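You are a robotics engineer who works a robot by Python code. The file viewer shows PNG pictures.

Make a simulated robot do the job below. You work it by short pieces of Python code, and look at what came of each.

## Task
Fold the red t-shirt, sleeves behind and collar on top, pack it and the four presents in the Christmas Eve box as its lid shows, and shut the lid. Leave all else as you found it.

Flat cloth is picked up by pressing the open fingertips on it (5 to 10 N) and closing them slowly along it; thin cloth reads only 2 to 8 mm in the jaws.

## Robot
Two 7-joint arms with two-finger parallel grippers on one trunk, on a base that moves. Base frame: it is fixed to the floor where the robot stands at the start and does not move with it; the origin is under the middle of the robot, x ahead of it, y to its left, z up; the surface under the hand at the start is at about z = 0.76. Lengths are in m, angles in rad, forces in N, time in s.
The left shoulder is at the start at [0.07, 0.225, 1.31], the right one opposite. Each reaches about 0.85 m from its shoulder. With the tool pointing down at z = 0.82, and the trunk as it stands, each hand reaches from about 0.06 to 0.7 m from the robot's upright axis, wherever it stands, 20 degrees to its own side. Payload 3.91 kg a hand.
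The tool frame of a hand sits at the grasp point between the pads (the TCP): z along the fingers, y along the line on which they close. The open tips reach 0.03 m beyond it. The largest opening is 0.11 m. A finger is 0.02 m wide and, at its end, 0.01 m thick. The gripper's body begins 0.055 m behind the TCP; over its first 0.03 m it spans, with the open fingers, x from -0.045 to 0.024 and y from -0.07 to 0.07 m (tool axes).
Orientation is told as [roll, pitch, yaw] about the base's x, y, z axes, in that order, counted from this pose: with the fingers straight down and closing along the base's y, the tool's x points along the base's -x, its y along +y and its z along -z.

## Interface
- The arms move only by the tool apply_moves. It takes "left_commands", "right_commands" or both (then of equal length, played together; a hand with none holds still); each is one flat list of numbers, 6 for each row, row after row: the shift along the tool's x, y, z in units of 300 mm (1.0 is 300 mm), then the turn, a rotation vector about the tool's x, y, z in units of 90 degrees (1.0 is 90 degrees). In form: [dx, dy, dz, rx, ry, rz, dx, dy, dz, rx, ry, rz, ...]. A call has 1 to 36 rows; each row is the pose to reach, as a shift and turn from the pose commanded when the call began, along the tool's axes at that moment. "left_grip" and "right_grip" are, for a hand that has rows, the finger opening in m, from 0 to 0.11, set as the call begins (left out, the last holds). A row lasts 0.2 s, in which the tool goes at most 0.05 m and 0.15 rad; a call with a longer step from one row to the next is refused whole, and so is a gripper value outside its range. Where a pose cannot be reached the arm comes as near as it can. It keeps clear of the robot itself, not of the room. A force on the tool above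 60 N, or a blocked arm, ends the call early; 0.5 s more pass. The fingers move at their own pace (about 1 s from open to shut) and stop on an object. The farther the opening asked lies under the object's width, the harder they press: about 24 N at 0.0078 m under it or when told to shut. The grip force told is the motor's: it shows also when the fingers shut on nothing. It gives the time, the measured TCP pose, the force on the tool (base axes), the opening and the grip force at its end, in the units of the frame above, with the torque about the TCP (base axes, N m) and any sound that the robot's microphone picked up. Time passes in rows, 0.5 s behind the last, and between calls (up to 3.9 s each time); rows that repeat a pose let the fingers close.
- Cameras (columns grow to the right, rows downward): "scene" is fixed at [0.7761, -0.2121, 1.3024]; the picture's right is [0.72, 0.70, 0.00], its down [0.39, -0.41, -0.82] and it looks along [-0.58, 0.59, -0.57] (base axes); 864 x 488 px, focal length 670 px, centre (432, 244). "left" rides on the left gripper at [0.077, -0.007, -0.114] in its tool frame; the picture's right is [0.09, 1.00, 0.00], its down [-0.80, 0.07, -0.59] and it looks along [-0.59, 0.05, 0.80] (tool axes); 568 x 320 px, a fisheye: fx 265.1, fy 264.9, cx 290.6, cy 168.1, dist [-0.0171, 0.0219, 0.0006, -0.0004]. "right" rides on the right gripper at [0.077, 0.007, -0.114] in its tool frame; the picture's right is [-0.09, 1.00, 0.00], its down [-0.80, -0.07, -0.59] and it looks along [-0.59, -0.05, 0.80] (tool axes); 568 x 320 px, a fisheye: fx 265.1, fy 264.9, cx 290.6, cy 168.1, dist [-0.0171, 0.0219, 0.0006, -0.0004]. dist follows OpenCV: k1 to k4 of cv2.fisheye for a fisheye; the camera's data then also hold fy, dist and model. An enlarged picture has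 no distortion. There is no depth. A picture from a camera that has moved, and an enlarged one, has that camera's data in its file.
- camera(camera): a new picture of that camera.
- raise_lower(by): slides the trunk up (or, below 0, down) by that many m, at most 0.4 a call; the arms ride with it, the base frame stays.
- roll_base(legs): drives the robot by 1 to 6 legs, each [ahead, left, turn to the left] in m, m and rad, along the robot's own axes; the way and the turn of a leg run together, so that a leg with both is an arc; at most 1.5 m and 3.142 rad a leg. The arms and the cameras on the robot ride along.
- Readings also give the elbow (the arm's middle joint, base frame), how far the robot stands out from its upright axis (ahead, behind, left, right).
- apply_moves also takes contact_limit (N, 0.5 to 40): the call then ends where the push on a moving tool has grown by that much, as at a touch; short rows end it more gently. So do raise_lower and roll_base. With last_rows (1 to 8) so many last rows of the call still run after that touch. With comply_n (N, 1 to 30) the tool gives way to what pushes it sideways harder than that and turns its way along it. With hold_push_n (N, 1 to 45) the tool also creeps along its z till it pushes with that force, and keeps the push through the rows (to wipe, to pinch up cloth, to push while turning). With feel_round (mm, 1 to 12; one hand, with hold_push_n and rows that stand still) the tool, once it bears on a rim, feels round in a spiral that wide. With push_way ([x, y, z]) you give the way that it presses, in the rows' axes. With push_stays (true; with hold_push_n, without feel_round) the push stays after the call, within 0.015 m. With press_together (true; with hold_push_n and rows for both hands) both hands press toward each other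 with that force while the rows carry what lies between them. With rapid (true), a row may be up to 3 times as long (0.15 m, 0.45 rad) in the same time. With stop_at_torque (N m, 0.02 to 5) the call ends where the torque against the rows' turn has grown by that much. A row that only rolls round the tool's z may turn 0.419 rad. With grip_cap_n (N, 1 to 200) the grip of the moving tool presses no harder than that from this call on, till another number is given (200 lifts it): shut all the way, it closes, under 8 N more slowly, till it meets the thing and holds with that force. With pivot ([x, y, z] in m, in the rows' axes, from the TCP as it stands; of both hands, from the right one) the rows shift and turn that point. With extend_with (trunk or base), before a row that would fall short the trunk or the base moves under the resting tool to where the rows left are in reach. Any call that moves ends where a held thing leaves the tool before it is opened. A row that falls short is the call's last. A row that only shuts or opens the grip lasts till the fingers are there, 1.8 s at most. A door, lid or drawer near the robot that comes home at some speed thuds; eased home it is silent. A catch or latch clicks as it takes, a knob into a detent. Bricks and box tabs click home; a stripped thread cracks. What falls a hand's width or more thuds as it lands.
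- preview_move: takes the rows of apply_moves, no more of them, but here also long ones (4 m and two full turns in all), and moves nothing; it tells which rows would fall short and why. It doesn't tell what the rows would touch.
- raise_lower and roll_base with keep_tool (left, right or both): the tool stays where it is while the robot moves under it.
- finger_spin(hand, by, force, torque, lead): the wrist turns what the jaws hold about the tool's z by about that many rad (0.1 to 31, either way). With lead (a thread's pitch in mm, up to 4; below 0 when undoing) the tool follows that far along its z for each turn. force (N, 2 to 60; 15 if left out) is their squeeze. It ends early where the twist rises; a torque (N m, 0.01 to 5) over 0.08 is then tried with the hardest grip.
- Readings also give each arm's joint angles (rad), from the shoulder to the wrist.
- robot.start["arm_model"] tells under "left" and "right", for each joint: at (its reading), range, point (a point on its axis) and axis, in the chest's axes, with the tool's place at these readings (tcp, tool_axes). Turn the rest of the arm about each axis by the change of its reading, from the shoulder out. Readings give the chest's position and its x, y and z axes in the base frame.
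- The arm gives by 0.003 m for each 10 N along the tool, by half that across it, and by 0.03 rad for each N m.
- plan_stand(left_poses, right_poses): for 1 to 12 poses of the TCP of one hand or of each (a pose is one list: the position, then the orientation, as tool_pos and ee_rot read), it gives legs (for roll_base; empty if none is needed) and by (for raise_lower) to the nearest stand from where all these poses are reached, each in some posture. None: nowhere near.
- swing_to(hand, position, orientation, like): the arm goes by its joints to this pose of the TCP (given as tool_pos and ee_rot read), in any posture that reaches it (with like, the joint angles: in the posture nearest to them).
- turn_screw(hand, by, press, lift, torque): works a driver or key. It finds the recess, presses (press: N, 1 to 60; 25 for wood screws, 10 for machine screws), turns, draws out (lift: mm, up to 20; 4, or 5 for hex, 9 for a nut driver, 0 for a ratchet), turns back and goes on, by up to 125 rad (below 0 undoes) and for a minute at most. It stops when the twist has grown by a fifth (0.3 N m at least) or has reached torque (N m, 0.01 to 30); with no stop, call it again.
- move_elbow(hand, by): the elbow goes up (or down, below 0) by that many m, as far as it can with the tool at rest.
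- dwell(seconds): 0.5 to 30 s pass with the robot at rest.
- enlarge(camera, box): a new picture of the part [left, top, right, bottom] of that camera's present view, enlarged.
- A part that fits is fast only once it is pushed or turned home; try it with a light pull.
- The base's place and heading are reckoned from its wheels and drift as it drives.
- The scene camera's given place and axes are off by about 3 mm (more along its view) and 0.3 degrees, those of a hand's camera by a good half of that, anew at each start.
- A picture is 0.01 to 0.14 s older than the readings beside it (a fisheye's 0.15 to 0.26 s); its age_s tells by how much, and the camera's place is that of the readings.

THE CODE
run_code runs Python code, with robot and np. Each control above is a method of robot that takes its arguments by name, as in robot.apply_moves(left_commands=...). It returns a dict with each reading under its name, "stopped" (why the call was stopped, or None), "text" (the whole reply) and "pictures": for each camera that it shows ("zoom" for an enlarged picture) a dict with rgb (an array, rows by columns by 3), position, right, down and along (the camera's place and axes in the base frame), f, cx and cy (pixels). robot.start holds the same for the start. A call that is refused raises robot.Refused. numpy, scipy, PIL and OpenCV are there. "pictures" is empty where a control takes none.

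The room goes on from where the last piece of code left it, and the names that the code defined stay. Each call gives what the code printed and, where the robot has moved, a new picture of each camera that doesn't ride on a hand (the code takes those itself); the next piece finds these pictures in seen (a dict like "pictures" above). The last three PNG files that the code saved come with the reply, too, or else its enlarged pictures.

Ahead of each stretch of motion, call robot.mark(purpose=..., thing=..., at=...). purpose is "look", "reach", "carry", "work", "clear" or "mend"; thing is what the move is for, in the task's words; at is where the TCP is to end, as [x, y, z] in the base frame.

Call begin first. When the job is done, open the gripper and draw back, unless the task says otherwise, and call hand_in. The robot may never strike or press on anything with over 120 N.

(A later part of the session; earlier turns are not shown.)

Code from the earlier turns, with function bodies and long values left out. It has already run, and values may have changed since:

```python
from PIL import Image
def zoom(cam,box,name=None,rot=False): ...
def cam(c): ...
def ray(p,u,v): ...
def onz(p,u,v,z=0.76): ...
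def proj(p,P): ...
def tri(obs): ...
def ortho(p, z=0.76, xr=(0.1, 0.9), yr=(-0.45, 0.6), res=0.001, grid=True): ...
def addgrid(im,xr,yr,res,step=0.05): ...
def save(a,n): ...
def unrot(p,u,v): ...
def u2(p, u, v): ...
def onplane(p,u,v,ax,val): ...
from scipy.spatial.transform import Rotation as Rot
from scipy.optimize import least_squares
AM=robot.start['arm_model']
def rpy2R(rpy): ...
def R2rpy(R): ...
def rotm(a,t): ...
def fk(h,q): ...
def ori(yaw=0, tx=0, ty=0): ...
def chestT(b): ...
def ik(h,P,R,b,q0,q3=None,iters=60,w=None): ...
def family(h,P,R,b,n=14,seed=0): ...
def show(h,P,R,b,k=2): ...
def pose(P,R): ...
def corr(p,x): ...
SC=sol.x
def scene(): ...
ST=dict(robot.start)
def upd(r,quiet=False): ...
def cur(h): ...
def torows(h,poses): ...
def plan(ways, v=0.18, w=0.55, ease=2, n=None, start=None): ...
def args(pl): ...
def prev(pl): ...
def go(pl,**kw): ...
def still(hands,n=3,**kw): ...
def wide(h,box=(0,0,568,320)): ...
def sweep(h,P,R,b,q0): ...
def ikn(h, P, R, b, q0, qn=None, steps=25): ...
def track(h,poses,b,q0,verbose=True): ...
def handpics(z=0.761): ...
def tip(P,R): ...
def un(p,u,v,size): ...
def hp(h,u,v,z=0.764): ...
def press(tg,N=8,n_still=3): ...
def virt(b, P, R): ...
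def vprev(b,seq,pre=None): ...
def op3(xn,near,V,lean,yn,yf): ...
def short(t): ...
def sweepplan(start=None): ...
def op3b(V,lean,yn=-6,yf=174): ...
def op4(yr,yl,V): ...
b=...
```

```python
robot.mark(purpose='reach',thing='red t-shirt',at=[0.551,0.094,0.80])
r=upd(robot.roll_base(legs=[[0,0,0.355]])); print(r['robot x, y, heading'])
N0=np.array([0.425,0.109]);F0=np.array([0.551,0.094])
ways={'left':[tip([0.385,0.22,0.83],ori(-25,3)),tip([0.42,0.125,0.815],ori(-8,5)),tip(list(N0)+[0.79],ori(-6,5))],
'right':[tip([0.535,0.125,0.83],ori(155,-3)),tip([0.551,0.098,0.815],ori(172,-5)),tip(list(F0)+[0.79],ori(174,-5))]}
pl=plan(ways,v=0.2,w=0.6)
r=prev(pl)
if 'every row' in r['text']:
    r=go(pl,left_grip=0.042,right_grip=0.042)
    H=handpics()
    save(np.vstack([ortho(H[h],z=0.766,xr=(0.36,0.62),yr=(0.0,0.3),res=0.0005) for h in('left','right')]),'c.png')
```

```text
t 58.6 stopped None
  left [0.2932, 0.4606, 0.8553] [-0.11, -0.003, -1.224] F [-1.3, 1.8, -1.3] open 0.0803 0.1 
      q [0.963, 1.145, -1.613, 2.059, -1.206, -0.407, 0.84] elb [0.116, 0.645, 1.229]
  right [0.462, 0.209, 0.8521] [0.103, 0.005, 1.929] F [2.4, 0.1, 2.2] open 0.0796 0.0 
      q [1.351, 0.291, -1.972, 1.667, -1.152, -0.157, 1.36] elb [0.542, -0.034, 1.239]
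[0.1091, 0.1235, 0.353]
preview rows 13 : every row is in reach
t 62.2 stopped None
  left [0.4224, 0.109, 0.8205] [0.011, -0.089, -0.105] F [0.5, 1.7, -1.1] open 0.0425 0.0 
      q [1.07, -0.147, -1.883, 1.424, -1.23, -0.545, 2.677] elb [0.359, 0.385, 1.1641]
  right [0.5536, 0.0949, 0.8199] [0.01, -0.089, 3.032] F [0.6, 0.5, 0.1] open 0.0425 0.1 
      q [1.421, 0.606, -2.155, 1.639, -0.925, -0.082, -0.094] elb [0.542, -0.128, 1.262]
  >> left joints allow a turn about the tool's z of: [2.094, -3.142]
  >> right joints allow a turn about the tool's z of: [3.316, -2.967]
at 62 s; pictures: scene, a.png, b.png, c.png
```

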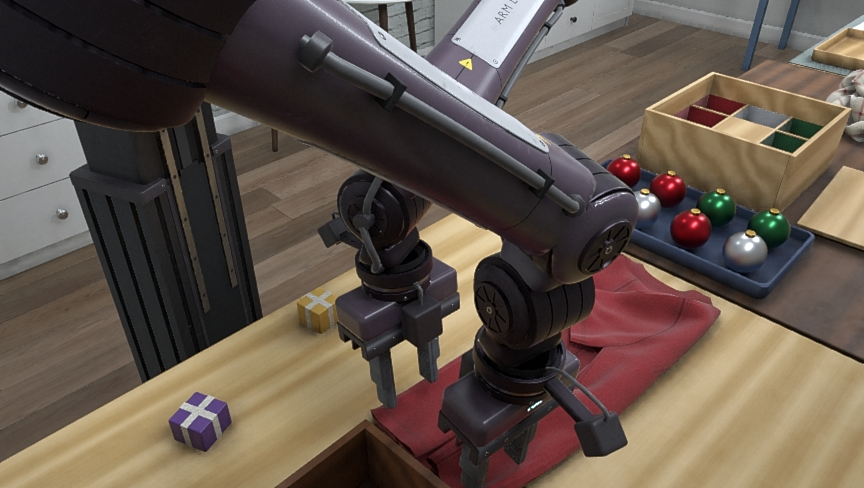

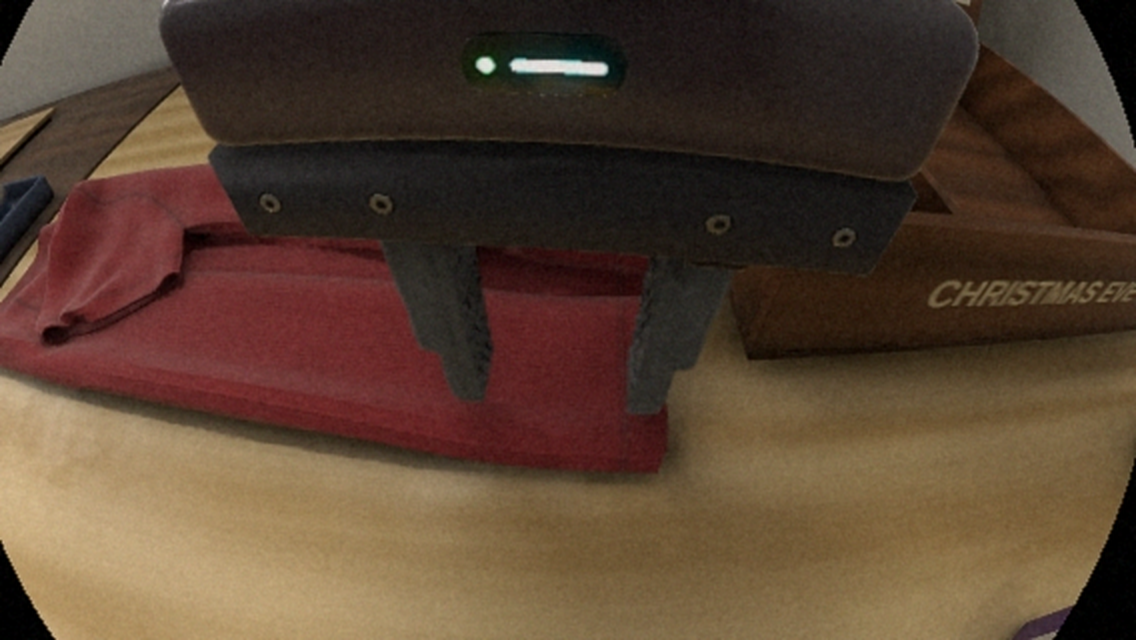

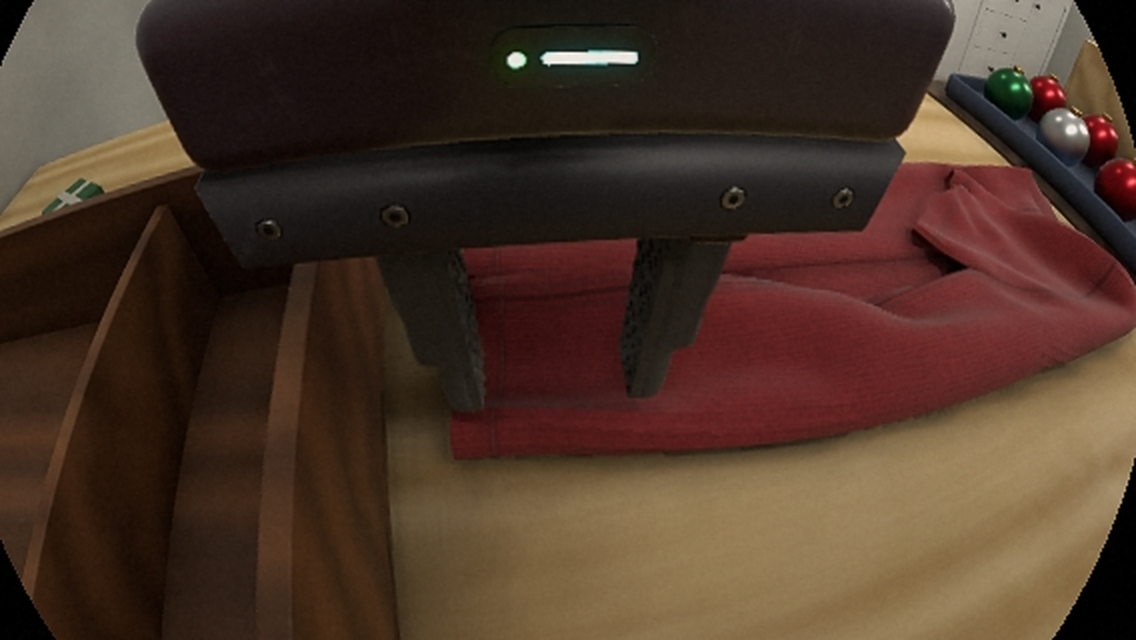

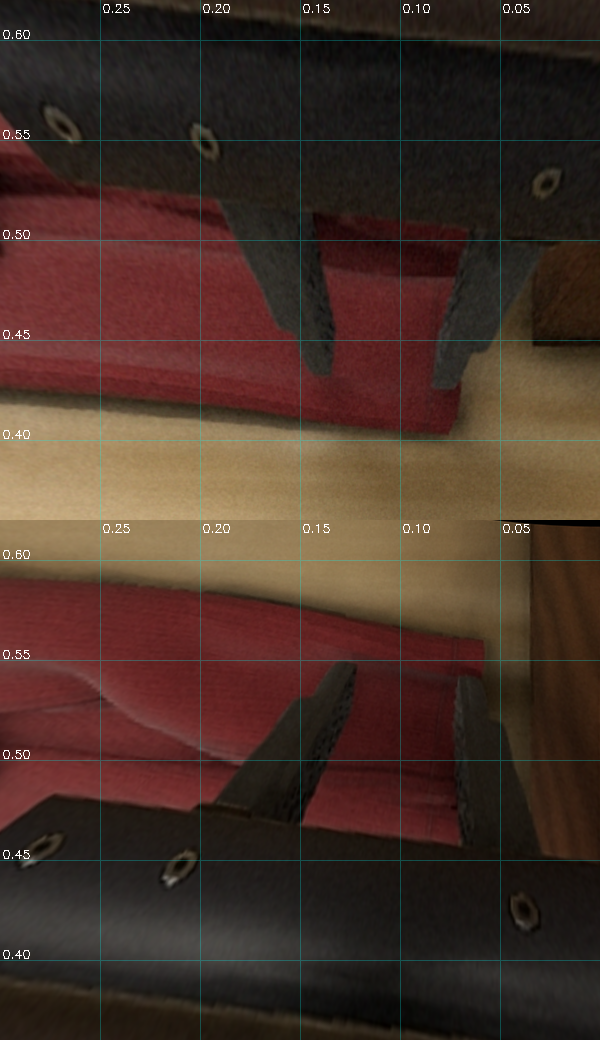

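```python
N0=np.array([0.424,0.105]);F0=np.array([0.545,0.092])
r=press({'left':tip(list(N0)+[0.7685],ori(-6,5)),'right':tip(list(F0)+[0.7685],ori(174,-5))},N=9,n_still=3)
if min(ST['left_force'][2],ST['right_force'][2])>5:
    r=still(['left','right'],n=6,left_grip=0.0,right_grip=0.0,hold_push_n=9,grip_cap_n=24)
H=handpics()
save(ortho(scene(),z=0.766,xr=(0.33,0.7),yr=(0.0,0.55),res=0.0005),'c.png')
```

```text
t 63.4 stopped None
  left [0.4219, 0.1047, 0.7942] [0.005, -0.091, -0.107] F [0.4, 2.9, 9.8] open 0.0421 0.0 
      q [1.023, -0.164, -1.92, 1.339, -1.152, -0.552, 2.602] elb [0.352, 0.377, 1.153]
  right [0.5463, 0.092, 0.7954] [0.005, -0.084, 3.04] F [0.1, 0.3, 9.8] open 0.0425 0.0 
      q [1.361, 0.59, -2.169, 1.597, -0.873, -0.112, -0.127] elb [0.54, -0.125, 1.246]
  >> left joints allow a turn about the tool's z of: [1.571, -2.967]
  >> right joints allow a turn about the tool's z of: [3.491, -2.967]
t 69.6 stopped None
  left [0.422, 0.1036, 0.7941] [0.004, -0.085, -0.11] F [-0.6, 0.9, 9.5] open 0.0076 11.2 
      q [1.019, -0.166, -1.915, 1.333, -1.154, -0.548, 2.594] elb [0.352, 0.376, 1.152]
  right [0.5466, 0.0932, 0.7958] [0.004, -0.082, 3.042] F [-0.3, 1.5, 9.3] open 0.0076 13.2 
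      q [1.361, 0.586, -2.168, 1.597, -0.874, -0.113, -0.127] elb [0.54, -0.124, 1.246]
  >> left joints allow a turn about the tool's z of: [1.571, -2.967]
  >> right joints allow a turn about the tool's z of: [3.491, -2.967]
at 70 s; pictures: scene, a.png, b.png, c.png
```

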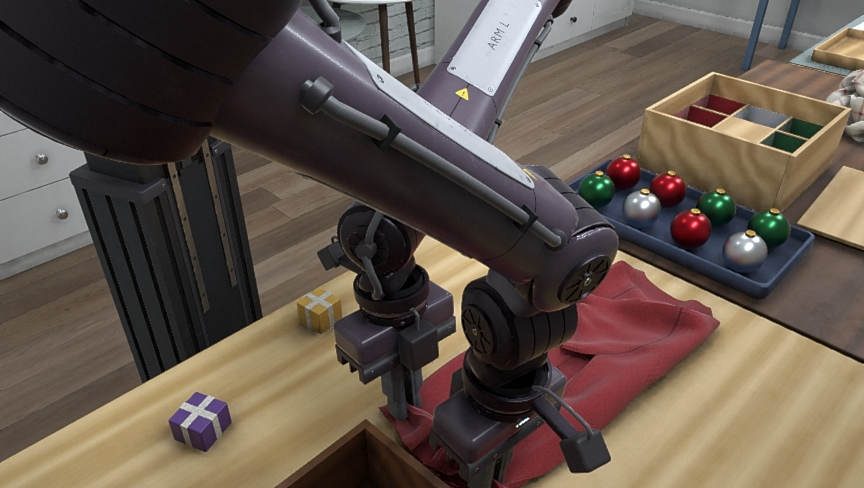

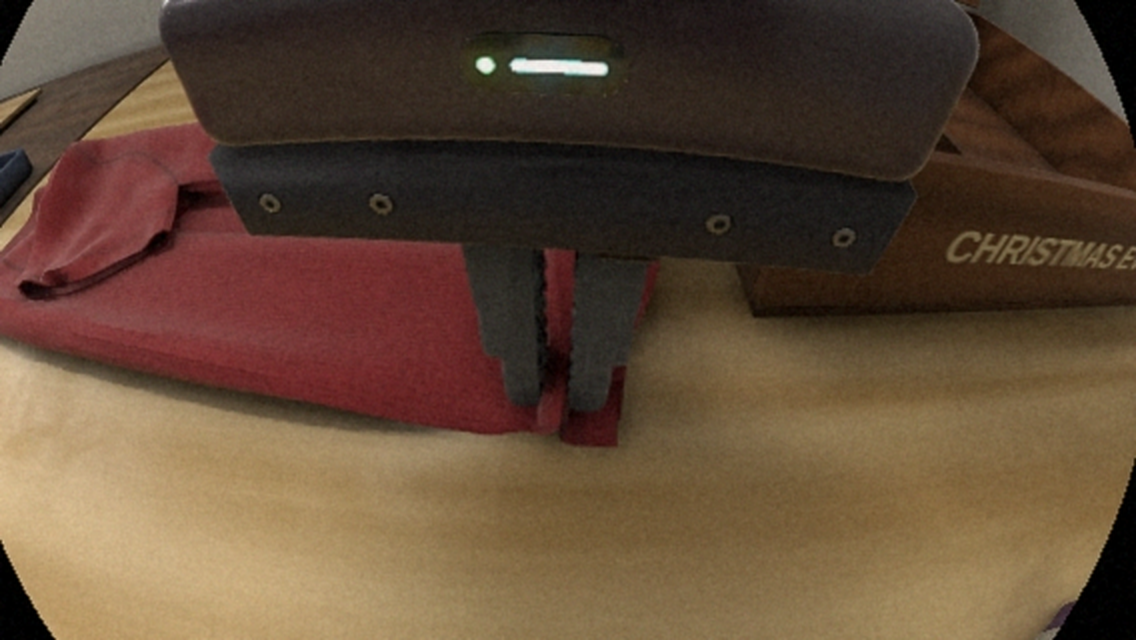

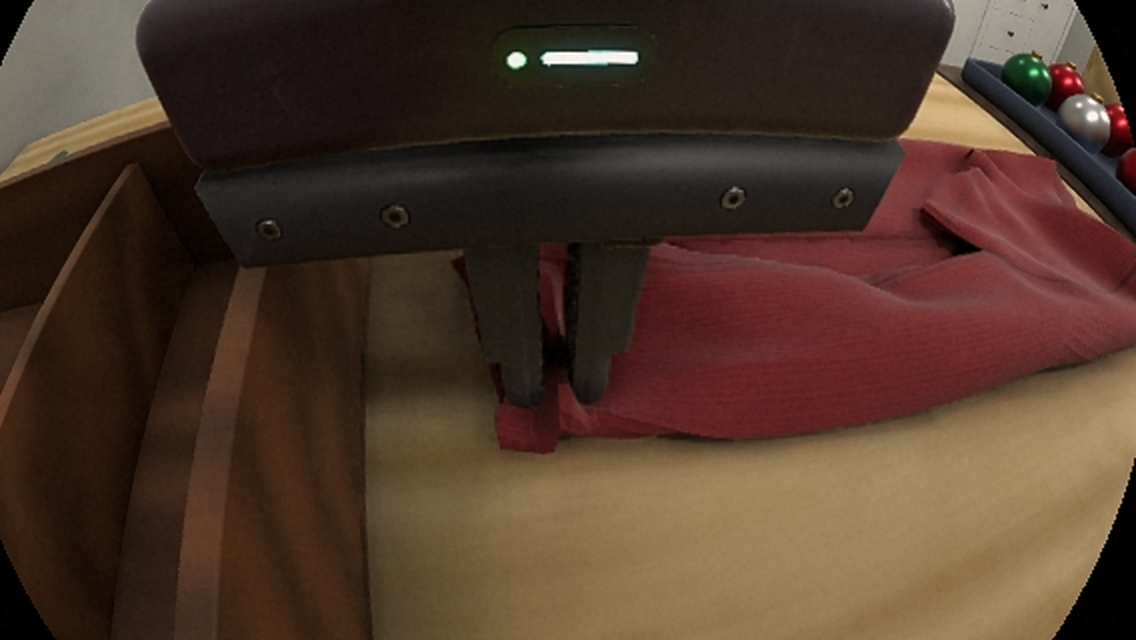

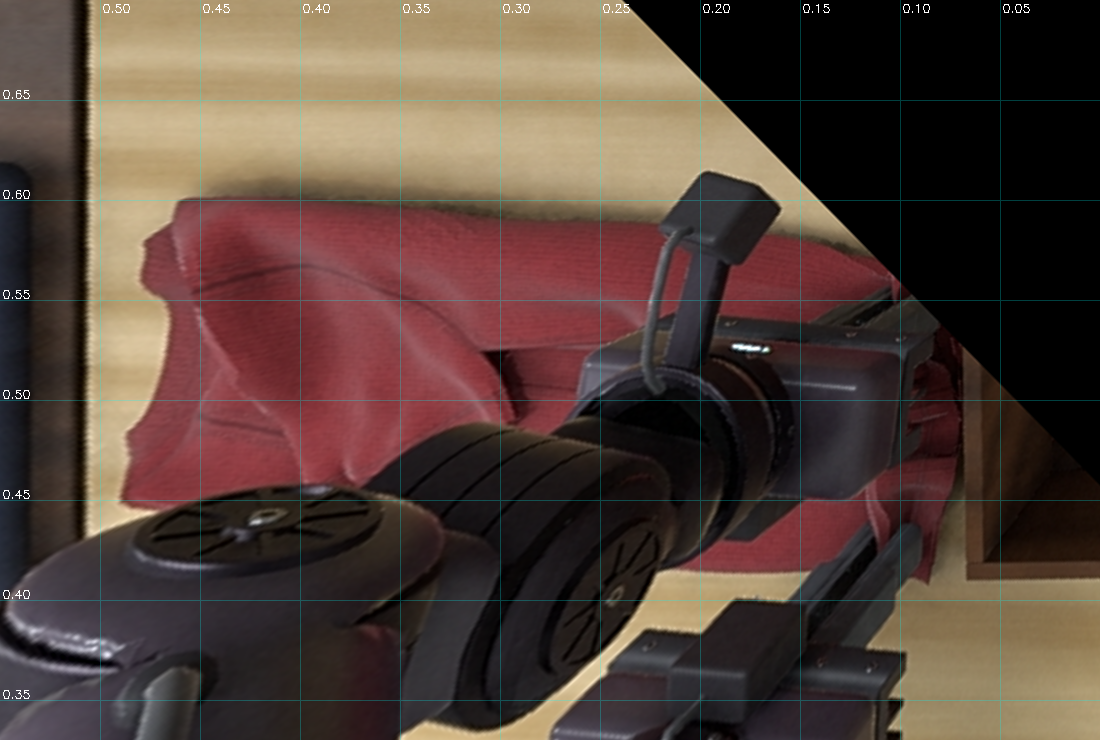

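```python
robot.mark(purpose='work',thing='red t-shirt',at=[0.576,0.408,0.825])
N0=np.array([0.4245,0.104]);F0=np.array([0.544,0.093]);N1=np.array([0.453,0.426]);F1=np.array([0.5735,0.415])
def op3c(lean,V=5):
    ks=[(0.025,0.80,0),(0.19,0.865,0),(0.5,0.905,0.3),(0.82,0.855,0.75),(1,0.797,1)]
    return {'left':[tip(list(N0+(N1-N0)*s)+[z],ori(-6,V,l*lean)) for s,z,l in ks],'right':[tip(list(F0+(F1-F0)*s)+[z],ori(174,-V,l*lean)) for s,z,l in ks]}
for lean in (8,12,16,20):
    pl=plan(op3c(lean),v=0.14); r=prev(pl)
    if 'every row' in r['text']: break
print(lean)
if 'every row' in r['text']:
    r=go(pl,left_grip=0.0,right_grip=0.0,grip_cap_n=200)
    H=handpics()
    save(np.vstack([ortho(H[h],z=0.772,xr=(0.38,0.66),yr=(0.2,0.55),res=0.0005) for h in('left','right')]),'c.png')
```

```text
preview rows 18 : right hand would fall short: row 17, 18 (row 17: the arm would meet the robot's body; short by 0.015 m and 0.0 rad; the last pose is in reach with the trunk moved by -0.1 m; with extend_with the robot looks for a place from which the rows are in reach)
preview rows 18 : every row is in reach
12
t 74.8 stopped None
  left [0.4487, 0.4212, 0.8241] [0.223, -0.063, -0.117] F [-0.3, 0.6, -0.7] open 0.0068 9.6 
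      q [1.395, 0.49, -2.138, 1.696, -1.045, -0.443, 2.325] elb [0.305, 0.566, 1.252]
  right [0.5773, 0.4068, 0.8224] [-0.194, -0.108, 3.049] F [-0.1, -1.4, 0.4] open 0.0068 12.7 
      q [1.267, -0.319, -2.199, 0.536, -0.834, 0.393, -0.028] elb [0.462, 0.126, 1.216]
  >> left joints allow a turn about the tool's z of: [5.585, -0.873]
  >> right joints allow a turn about the tool's z of: [0.524, -3.316]
at 75 s; pictures: scene, a.png, b.png, c.png
```

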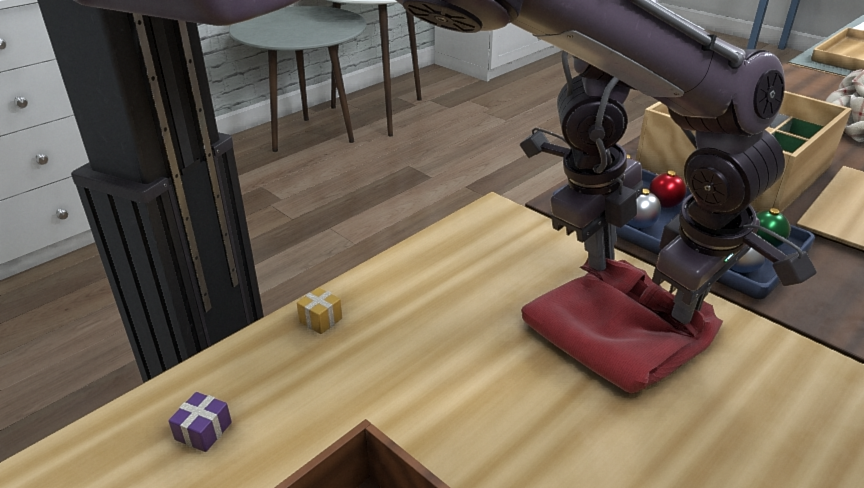

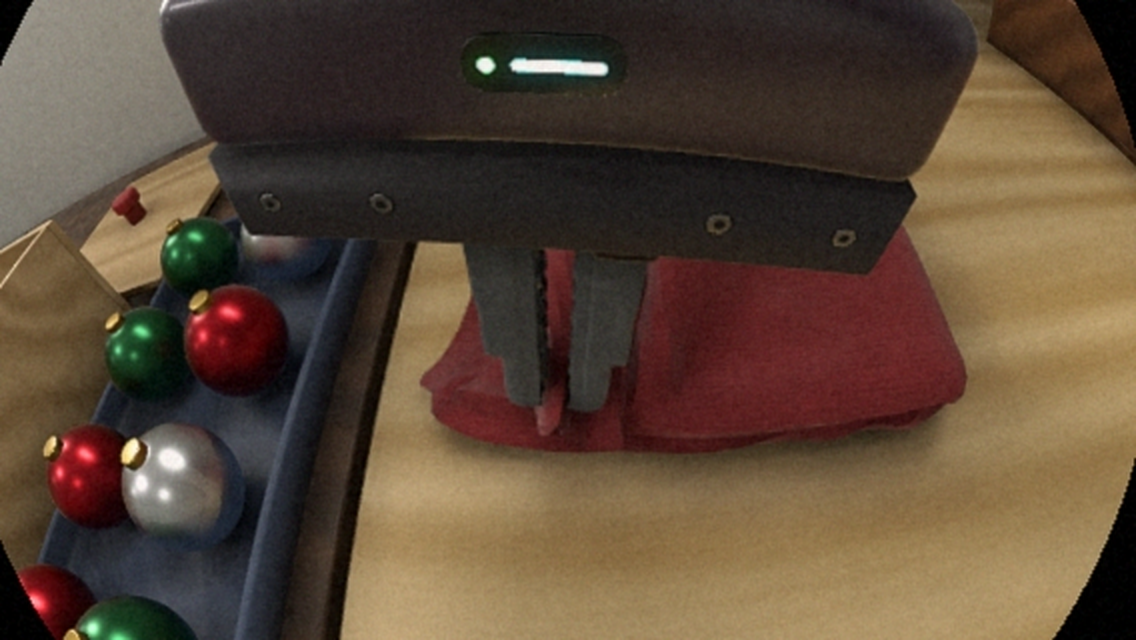

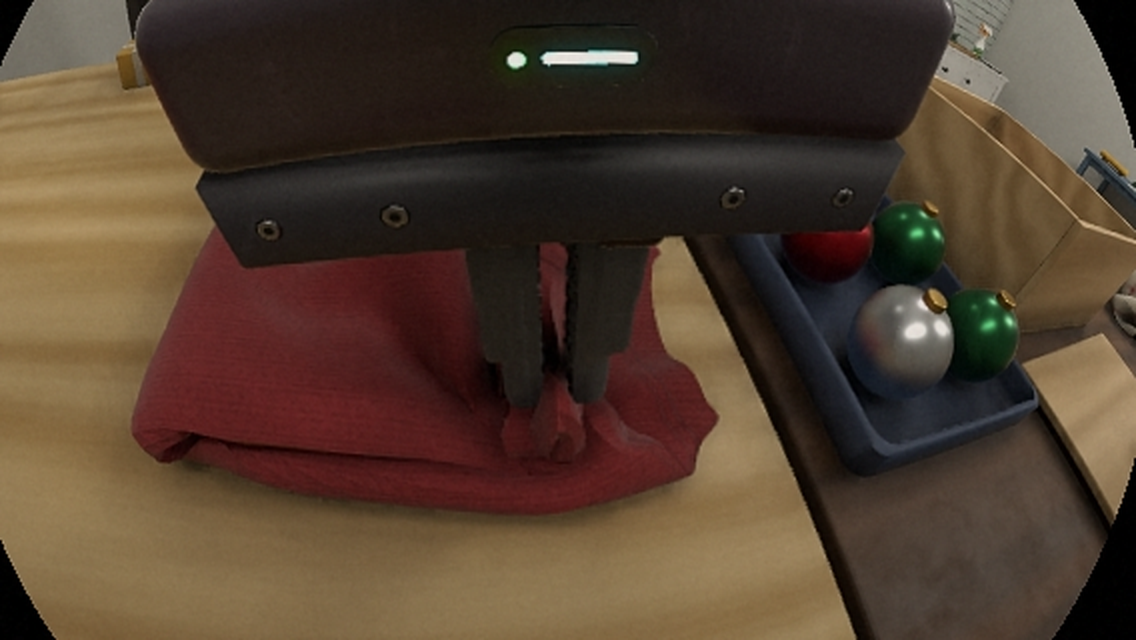

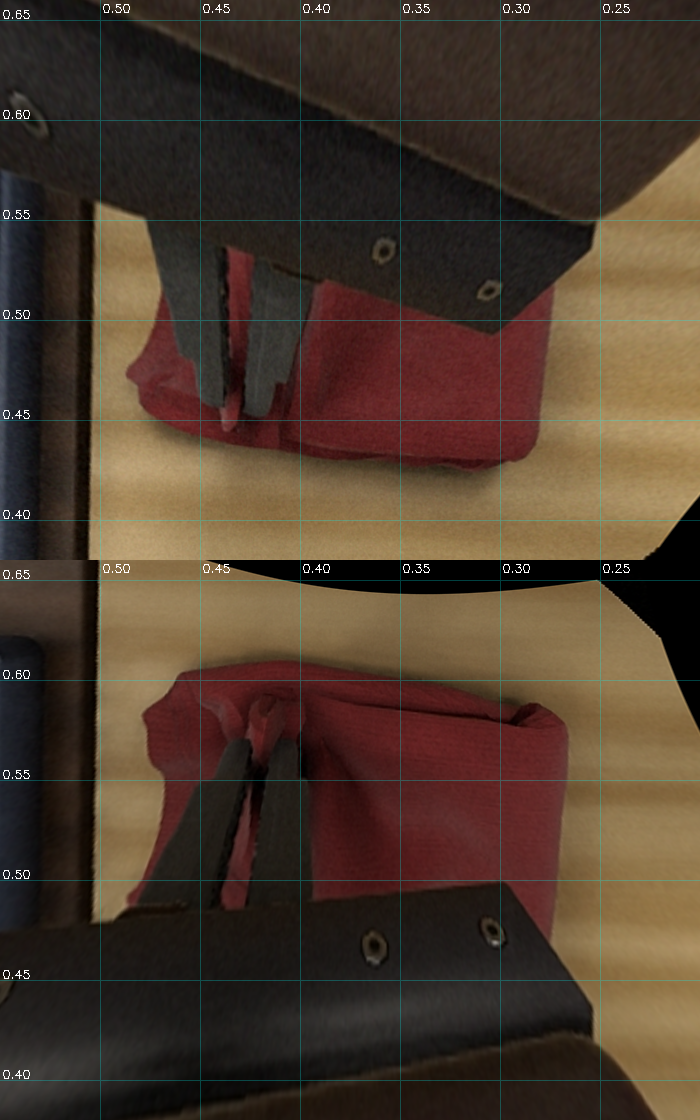

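```python
print('collar far',hp('right',718,418,0.763),'near',hp('left',420,381,0.763))
print('fold far',hp('right',134,420,0.776),hp('right',200,250,0.776),'near',hp('left',965,375,0.776),hp('left',905,232,0.776))
print('far edge',hp('right',540,514,0.768),hp('right',300,495,0.768),'near edge',hp('left',700,452,0.768),hp('left',900,428,0.768))
Z1=corr(zoom('scene',[500,240,760,410],'a.png'),SC)
Z2=zoom('left',[230,70,380,160]); Image.fromarray(Z2['rgb']).rotate(180).resize((900,900),Image.LANCZOS).save('b.png')
Z3=zoom('right',[190,50,520,220]); Image.fromarray(Z3['rgb']).rotate(180).resize((1100,1100),Image.LANCZOS).save('c.png')
```

```text
collar far [0.5789 0.4852 0.763 ] near [0.4797 0.4921 0.763 ]
fold far [0.5753 0.27   0.776 ] [0.4911 0.2753 0.776 ] near [0.4367 0.2859 0.776 ] [0.5092 0.2773 0.776 ]
far edge [0.6084 0.406  0.768 ] [0.5973 0.3314 0.768 ] near edge [0.4326 0.3859 0.768 ] [0.4268 0.3152 0.768 ]
at 75 s; pictures: a.png, b.png, c.png
```

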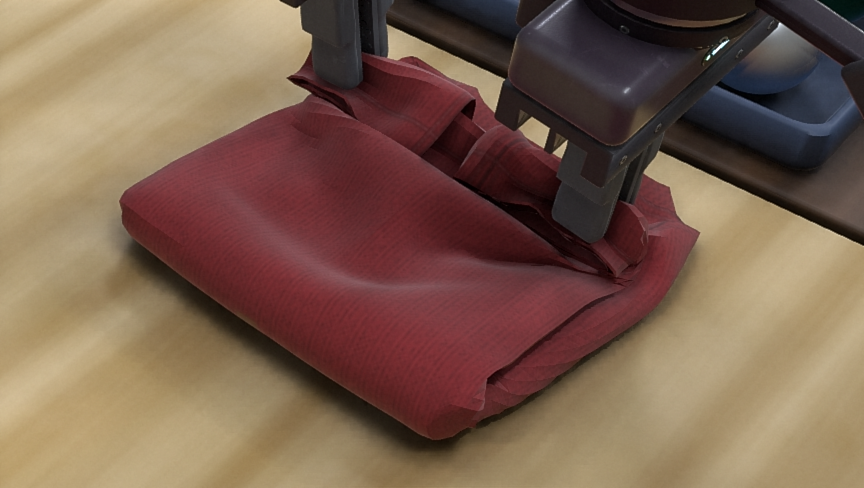

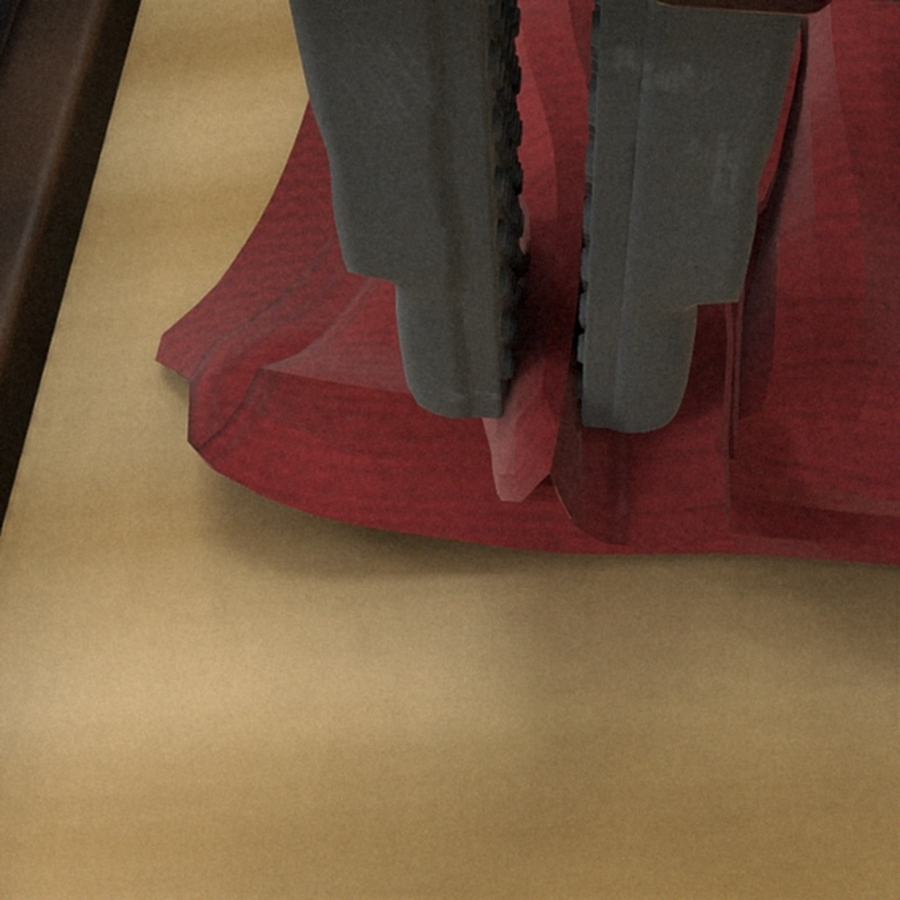

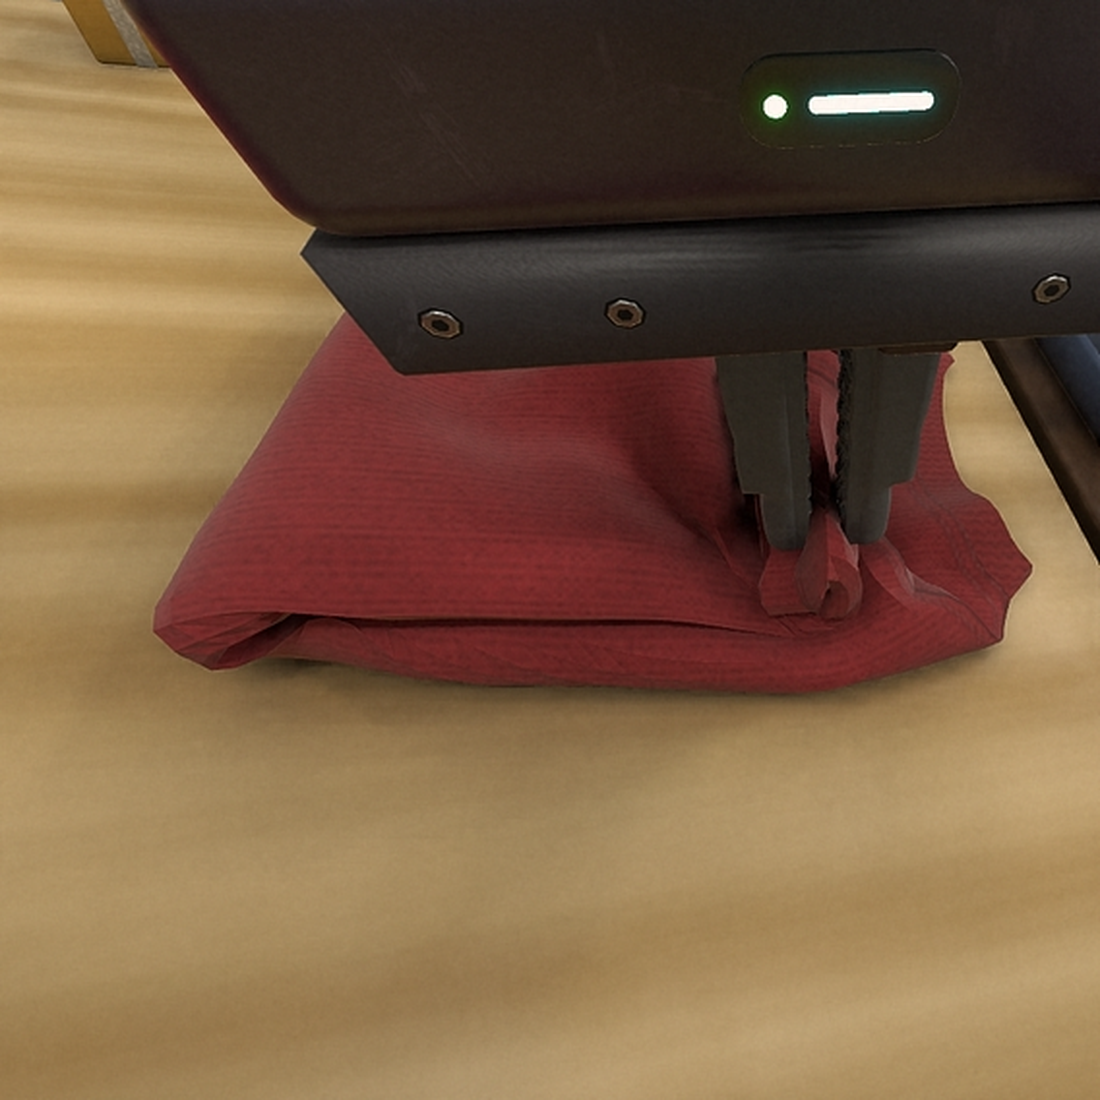

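```python
def boxseq(V=11,yr=-90,yl=-90,half=0.061,yc=-0.178):
    ks=[(0.62,1.04,10),(0.725,0.97,20),(0.64,0.865,25),(0.55,0.79,30),(0.51,0.79,-8)]
    return {'right':[tip([x,yc-half,z],ori(yr,t,V)) for x,z,t in ks],'left':[tip([x,yc+half,z],ori(yl,t,-V)) for x,z,t in ks]}
for b in [(0.13,0.05,-25,0),(0.13,0.10,-25,0),(0.13,0.05,-15,0),(0.13,0.10,-15,-0.05),(0.11,0.12,-30,-0.05),(0.14,0.0,-15,0)]:
    s=boxseq(); print('BASE',b)
    for h,q0 in (('right',[1.4,0.4,-2.1,1.2,-0.9,0,-2.0]),('left',[1.4,0.2,-2.1,1.2,-0.9,0,0.9])):
        q=np.array(q0); o=[]
        for P,R in s[h]:
            q,e,m,pts=ikn(h,P,R,b,q); o.append('m%.2f j%d q3 %.1f ey%.2f%s'%(m.min(),m.argmin()+1,q[2],pts[3][1],'' if e<0.002 else ' X'))
        print('  ',h[0],' | '.join(o))
```

```text
BASE (0.13, 0.05, -25, 0)
   r m0.41 j2 q3 -2.0 ey-0.39 | m0.20 j2 q3 -2.0 ey-0.34 | m0.44 j2 q3 -2.1 ey-0.40 | m0.29 j7 q3 -2.2 ey-0.43 | m0.29 j2 q3 -2.1 ey-0.37
   l m0.41 j2 q3 -2.1 ey0.21 | m0.42 j2 q3 -2.0 ey0.20 | m0.42 j2 q3 -1.8 ey0.21 | m0.39 j2 q3 -1.6 ey0.23 | m0.39 j2 q3 -1.7 ey0.21
BASE (0.13, 0.1, -25, 0)
   r m0.45 j7 q3 -2.1 ey-0.35 | m0.22 j2 q3 -2.1 ey-0.30 | m0.39 j7 q3 -2.2 ey-0.36 | m0.24 j7 q3 -2.2 ey-0.39 | m0.28 j7 q3 -2.2 ey-0.33
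   l m0.27 j2 q3 -2.0 ey0.21 | m0.27 j2 q3 -1.9 ey0.21 | m0.28 j2 q3 -1.6 ey0.22 | m0.27 j2 q3 -1.4 ey0.25 | m0.22 j2 q3 -1.3 ey0.22
BASE (0.13, 0.05, -15, 0)
   r m0.45 j5 q3 -2.1 ey-0.41 | m0.45 j3 q3 -2.1 ey-0.38 | m0.45 j3 q3 -2.1 ey-0.42 | m0.25 j7 q3 -2.2 ey-0.45 | m0.43 j7 q3 -2.1 ey-0.39
   l m0.19 j2 q3 -1.9 ey0.21 | m0.18 j2 q3 -1.8 ey0.21 | m0.24 j2 q3 -1.5 ey0.23 | m0.25 j2 q3 -1.6 ey0.25 | m0.15 j2 q3 -1.7 ey0.21
BASE (0.13, 0.1, -15, -0.05)
   r m0.39 j5 q3 -2.2 ey-0.37 | m0.45 j3 q3 -2.1 ey-0.34 | m0.41 j7 q3 -2.1 ey-0.39 | m0.21 j7 q3 -2.2 ey-0.42 | m0.36 j7 q3 -2.2 ey-0.37
   l m0.03 j2 q3 -1.9 ey0.22 | m-0.00 j2 q3 -1.8 ey0.20 | m0.05 j2 q3 -1.6 ey0.22 | m0.12 j2 q3 -1.3 ey0.27 | m-0.04 j2 q3 -1.0 ey0.21
BASE (0.11, 0.12, -30, -0.05)
   r m0.23 j2 q3 -2.1 ey-0.29 | m-0.04 j2 q3 -2.2 ey-0.23 | m0.35 j2 q3 -2.1 ey-0.33 | m0.29 j7 q3 -2.2 ey-0.37 | m0.17 j2 q3 -2.2 ey-0.29
   l m0.31 j2 q3 -2.1 ey0.22 | m0.31 j2 q3 -2.0 ey0.20 | m0.30 j2 q3 -1.9 ey0.20 | m0.27 j2 q3 -1.4 ey0.22 | m0.32 j2 q3 -1.7 ey0.21
BASE (0.14, 0.0, -15, 0)
   r m0.45 j5 q3 -2.0 ey-0.45 | m0.45 j2 q3 -2.1 ey-0.42 | m0.45 j3 q3 -2.1 ey-0.46 | m0.30 j7 q3 -2.2 ey-0.48 | m0.45 j3 q3 -2.1 ey-0.43
   l m0.34 j2 q3 -2.0 ey0.21 | m0.34 j2 q3 -1.9 ey0.20 | m0.39 j2 q3 -1.6 ey0.22 | m0.39 j2 q3 -1.7 ey0.24 | m0.21 j5 q3 -1.3 ey0.22
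at 75 s; pictures: none, as the robot has not moved
```

```python
def ikw(h,P,R,b,q0,ymin=-0.30):
    lo,hi=np.array(AM[h]['range']).T.copy(); lo[1]=-0.2
    c,Rc=chestT(b); Pl=Rc.T@(np.asarray(P)-c); Rl=Rc.T@R
    def f(q):
        p,Rq,pts,_=fk(h,q); m=np.minimum(q-lo,hi-q); ey=(Rc@pts[3]+c)[1]
        return np.r_[(Pl-p)*300,Rot.from_matrix(Rl@Rq.T).as_rotvec()*60,np.maximum(0,0.3-m)*1.5,(q-q0)*0.1,max(0,ymin-ey)*30]
    s=least_squares(f,np.array(q0,float),max_nfev=30); q=s.x
    p,Rq,pts,_=fk(h,q); m=np.minimum(q-lo,hi-q)
    return q,np.linalg.norm(Pl-p),m,pts@Rc.T+c
def boxseq(Vr=5,Vl=15,yr=-90,yl=-90,half=0.061,yc=-0.172,tl=(5,15,15,15,-8)):
    ks=[(0.62,1.04),(0.725,0.97),(0.64,0.865),(0.55,0.79),(0.51,0.79)]
    return {'right':[tip([x,yc-half,z],ori(yr,t,Vr)) for (x,z),t in zip(ks,tl)],'left':[tip([x,yc+half,z],ori(yl,t,-Vl)) for (x,z),t in zip(ks,tl)]}
for b in [(0.13,0.10,-25,0),(0.13,0.12,-22,0),(0.12,0.12,-30,0),(0.12,0.12,-30,-0.06),(0.13,0.12,-18,-0.04)]:
    s=boxseq(); print('BASE',b)
    for h,q0,f in (('right',[1.4,0.4,-2.1,1.2,-0.9,0,-2.0],ikn),('right',[1.4,0.4,-2.1,1.2,-0.9,0,-2.0],ikw),('left',[1.4,0.2,-2.1,1.2,-0.9,0,0.9],ikn)):
        q=np.array(q0); o=[]
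        for P,R in s[h]:
            q,e,m,pts=f(h,P,R,b,q); o.append('m%.2f j%d q3 %.1f ey%.2f%s'%(m.min(),m.argmin()+1,q[2],pts[3][1],'' if e<0.002 else ' X'))
        print('  ',h[0],f.__name__,' | '.join(o))
```

```text
BASE (0.13, 0.1, -25, 0)
   r ikn m0.31 j2 q3 -2.1 ey-0.32 | m0.08 j2 q3 -2.2 ey-0.27 | m0.33 j2 q3 -2.1 ey-0.33 | m0.36 j7 q3 -2.2 ey-0.36 | m0.30 j2 q3 -2.2 ey-0.32
   r ikw m0.25 j3 q3 -2.3 ey-0.30 | m0.28 j2 q3 -2.2 ey-0.26 | m0.12 j3 q3 -2.4 ey-0.30 | m-0.16 j3 q3 -2.7 ey-0.31 | m0.16 j3 q3 -2.4 ey-0.30
   l ikn m0.37 j2 q3 -1.9 ey0.24 | m0.36 j2 q3 -1.8 ey0.23 | m0.37 j2 q3 -1.6 ey0.25 | m0.34 j2 q3 -1.5 ey0.26 | m0.31 j2 q3 -1.5 ey0.24
BASE (0.13, 0.12, -22, 0)
   r ikn m0.38 j5 q3 -2.2 ey-0.31 | m0.21 j2 q3 -2.2 ey-0.27 | m0.39 j7 q3 -2.2 ey-0.32 | m0.33 j7 q3 -2.2 ey-0.36 | m0.32 j7 q3 -2.2 ey-0.31
   r ikw m0.27 j3 q3 -2.3 ey-0.30 | m0.30 j3 q3 -2.3 ey-0.26 | m0.15 j3 q3 -2.4 ey-0.30 | m-0.15 j3 q3 -2.7 ey-0.31 | m0.21 j3 q3 -2.4 ey-0.30
   l ikn m0.24 j2 q3 -1.9 ey0.24 | m0.20 j2 q3 -1.8 ey0.23 | m0.23 j2 q3 -1.5 ey0.25 | m0.21 j2 q3 -1.4 ey0.26 | m0.17 j2 q3 -1.6 ey0.24
BASE (0.12, 0.12, -30, 0)
   r ikn m0.13 j2 q3 -2.2 ey-0.27 | m-0.17 j2 q3 -2.4 ey-0.20 | m0.16 j2 q3 -2.2 ey-0.28 | m0.32 j7 q3 -2.2 ey-0.33 | m0.12 j2 q3 -2.2 ey-0.27
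   r ikw m0.34 j2 q3 -2.2 ey-0.27 | m0.02 j2 q3 -2.4 ey-0.19 | m0.30 j3 q3 -2.3 ey-0.28 | m0.07 j3 q3 -2.5 ey-0.31 | m0.29 j3 q3 -2.3 ey-0.27
   l ikn m0.43 j2 q3 -2.0 ey0.24 | m0.42 j2 q3 -1.9 ey0.23 | m0.42 j2 q3 -1.8 ey0.24 | m0.38 j2 q3 -1.6 ey0.25 | m0.37 j2 q3 -1.5 ey0.24
BASE (0.12, 0.12, -30, -0.06)
   r ikn m0.11 j2 q3 -2.2 ey-0.26 | m-0.14 j2 q3 -2.3 ey-0.20 | m0.21 j2 q3 -2.1 ey-0.30 | m0.37 j7 q3 -2.2 ey-0.34 | m0.20 j2 q3 -2.2 ey-0.29
   r ikw m0.30 j5 q3 -2.2 ey-0.26 | m0.05 j2 q3 -2.3 ey-0.20 | m0.31 j3 q3 -2.3 ey-0.29 | m-0.01 j3 q3 -2.6 ey-0.31 | m0.30 j3 q3 -2.3 ey-0.29
   l ikn m0.42 j2 q3 -2.0 ey0.25 | m0.41 j2 q3 -2.0 ey0.23 | m0.43 j2 q3 -1.9 ey0.23 | m0.38 j2 q3 -1.7 ey0.23 | m0.41 j2 q3 -1.7 ey0.24
BASE (0.13, 0.12, -18, -0.04)
   r ikn m0.34 j5 q3 -2.2 ey-0.32 | m0.36 j2 q3 -2.1 ey-0.29 | m0.42 j7 q3 -2.1 ey-0.34 | m0.36 j7 q3 -2.2 ey-0.37 | m0.37 j7 q3 -2.2 ey-0.34
   r ikw m0.19 j3 q3 -2.4 ey-0.30 | m0.30 j3 q3 -2.3 ey-0.28 | m0.01 j3 q3 -2.6 ey-0.31 | m-0.25 j3 q3 -2.8 ey-0.31 | m0.01 j3 q3 -2.6 ey-0.31
   l ikn m0.13 j2 q3 -1.9 ey0.25 | m0.09 j2 q3 -1.8 ey0.23 | m0.14 j2 q3 -1.6 ey0.25 | m0.14 j2 q3 -1.4 ey0.26 | m0.10 j2 q3 -1.6 ey0.24
at 75 s; pictures: none, as the robot has not moved
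```

```python
robot.mark(purpose='clear',thing='red t-shirt',at=[0.575,0.40,0.865])
r=still(['left','right'],n=1,left_grip=0.045,right_grip=0.045)
Z1=corr(zoom('scene',[500,240,760,410],'a.png'),SC)
Z3=zoom('right',[190,70,380,170]); Image.fromarray(Z3['rgb']).rotate(180).resize((900,900),Image.LANCZOS).save('b.png')
N4=np.array([0.448,0.321]);F4=np.array([0.566,0.308])
def swap(Vr,Vl):
    return {'right':[tip([0.572,0.405,0.835],ori(174,-5,12)),tip([0.53,0.28,0.86],ori(174,0,4)),tip([0.46,0.25,0.86],ori(174,Vr)),tip([0.448,0.30,0.835],ori(174,Vr)),tip(list(N4)+[0.805],ori(174,Vr))],
    'left':[tip([0.452,0.418,0.835],ori(-8,5,12)),tip([0.465,0.43,0.86],ori(-55,0,4)),tip([0.54,0.42,0.86],ori(-125,-Vl*0.6)),tip([0.57,0.34,0.84],ori(-178,-Vl)),tip(list(F4)+[0.805],ori(-186,-Vl))]}
for Vr,Vl in ((8,8),(8,12),(10,12),(12,12),(14,10),(12,15)):
    pl=plan(swap(Vr,Vl),v=0.2,w=0.68)
    ex={'right':[tip(list(N4)+[z],ori(174,Vr)) for z in (0.768,0.9)],'left':[tip(list(F4)+[z],ori(-186,-Vl)) for z in (0.768,0.9)]}
    print(Vr,Vl,len(pl['left']),short(robot.preview_move(**args({h:pl[h]+ex[h] for h in pl}))['text']))
```

```text
t 75.8 stopped None
  left [0.448, 0.4212, 0.8241] [0.222, -0.063, -0.117] F [0.3, 0.7, -1.6] open 0.045 0.1 
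      q [1.407, 0.483, -2.157, 1.702, -1.037, -0.435, 2.335] elb [0.307, 0.565, 1.255]
  right [0.5767, 0.4074, 0.822] [-0.192, -0.108, 3.058] F [-0.2, -1.1, 0.2] open 0.045 0.1 
      q [1.265, -0.325, -2.206, 0.529, -0.834, 0.401, -0.035] elb [0.461, 0.128, 1.215]
  >> left joints allow a turn about the tool's z of: [5.585, -0.873]
  >> right joints allow a turn about the tool's z of: [0.524, -3.316]
8 8 27 left: row 27 (row 27: the arm would meet the other arm; by 0.01 m and 4.66
8 12 27 left: row 27 (row 27: the arm would meet the other arm; by 0.009 m and 4.328
10 12 27 left: row 27 (row 27: the arm would meet the other arm; by 0.008 m and 4.067
12 12 27 left: row 27, 28, 29 (row 27: the arm would meet the other arm; by 0.005 m and 2.251 | right: row 29 (row 29: the arm would meet the other arm; by 0.113 m and 0.0
14 10 27 left: row 27, 28, 29 (row 27: the arm would meet the other arm; by 0.005 m and 2.199 | right: row 29 (row 29: the arm would meet the other arm; by 0.109 m and 0.0
12 15 27 left: row 27, 28, 29 (row 27: the arm would meet the other arm; by 0.005 m and 2.391 | right: row 29 (row 29: the arm would meet the other arm; by 0.113 m and 0.0
at 76 s; pictures: scene, a.png, b.png
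```

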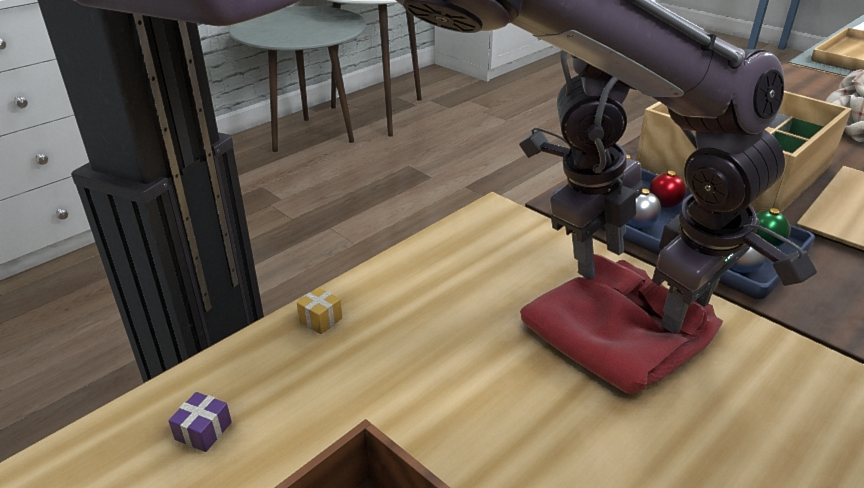

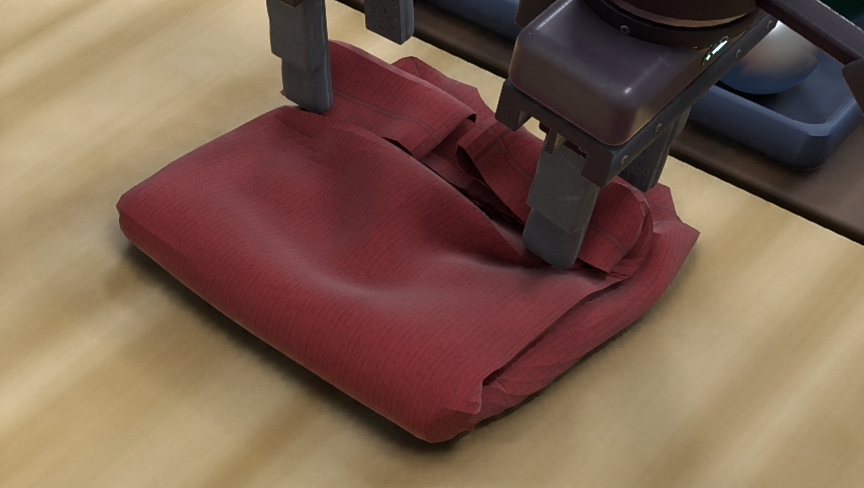

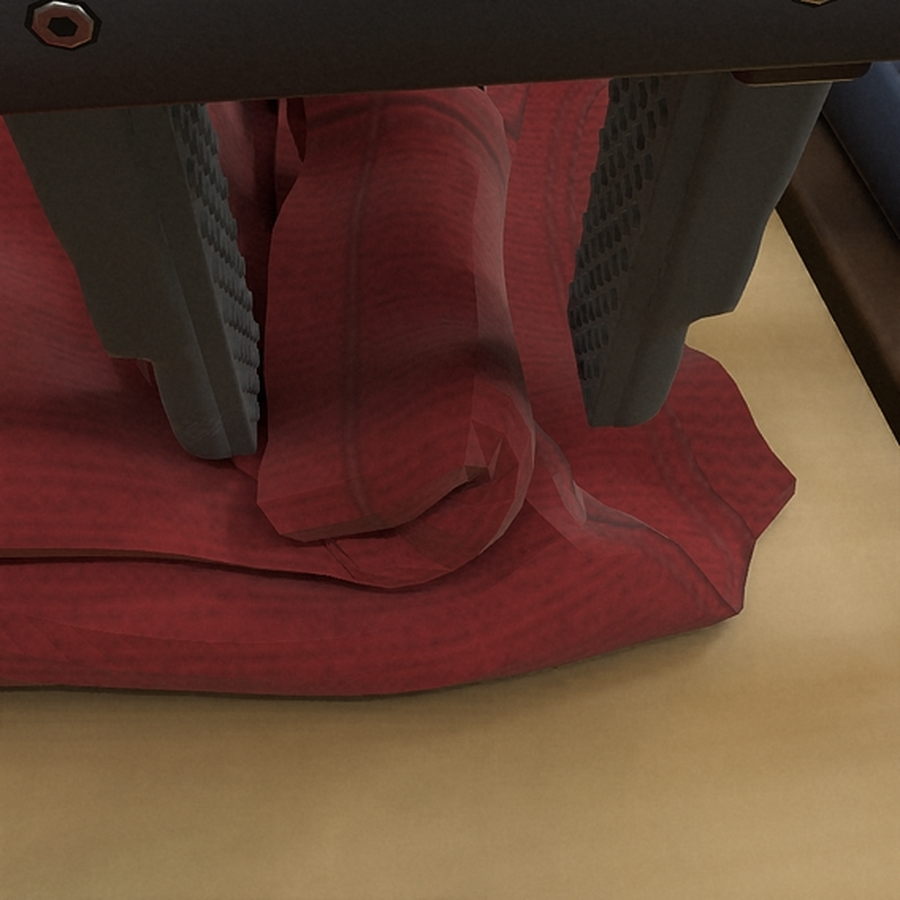

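```python
def torows(h,poses):
    p0,R0_=cur(h); out=[]; last=np.zeros(3)
    for P,R in poses:
        rv=Rot.from_matrix(R0_.T@R).as_rotvec(); a=np.linalg.norm(rv)
        if a>1.5:
            alt=rv*(a-2*np.pi)/a
            if np.linalg.norm(alt-last)<np.linalg.norm(rv-last): rv=alt
        last=rv
        out+=list(R0_.T@(np.asarray(P)-p0)/0.3)+list(rv/(np.pi/2))
    return [float(v) for v in out]
N4=np.array([0.449,0.302]);F4=np.array([0.565,0.289])
def swap(Vr,Vl):
    return {'right':[tip([0.572,0.405,0.835],ori(174,-5,12)),tip([0.53,0.28,0.86],ori(174,0,5)),tip([0.46,0.24,0.86],ori(174,Vr,5)),tip([0.449,0.28,0.835],ori(174,Vr,5)),tip(list(N4)+[0.803],ori(174,Vr,5))],
    'left':[tip([0.452,0.418,0.835],ori(-8,5,12)),tip([0.465,0.43,0.86],ori(-55,0,4)),tip([0.54,0.41,0.86],ori(-125,-Vl*0.6,3)),tip([0.57,0.325,0.84],ori(-178,-Vl,5)),tip(list(F4)+[0.803],ori(-186,-Vl,5))]}
for Vr,Vl in ((4,4),(6,6),(8,8),(8,12),(10,12),(12,12)):
    pl=plan(swap(Vr,Vl),v=0.2,w=0.68)
    ex={'right':[tip(list(N4)+[z],ori(174,Vr,5)) for z in (0.764,0.9)],'left':[tip(list(F4)+[z],ori(-186,-Vl,5)) for z in (0.764,0.9)]}
    print(Vr,Vl,len(pl['left']),short(robot.preview_move(**args({h:pl[h]+ex[h] for h in pl}))['text']))
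```

```text
4 4 27 left: row 27, 28, 29 (row 27: the arm would meet the other arm; by 0.008 m and 0.017
6 6 27 OK
8 8 27 OK
8 12 27 left: row 28 (row 28: the arm would meet the robot's body; by 0.015 m and 0.0
10 12 27 left: row 28 (row 28: the arm would meet the robot's body; by 0.01 m and 0.0
12 12 27 left: row 28 (row 28: the arm would meet the robot's body; by 0.01 m and 0.0
at 76 s; pictures: scene
```

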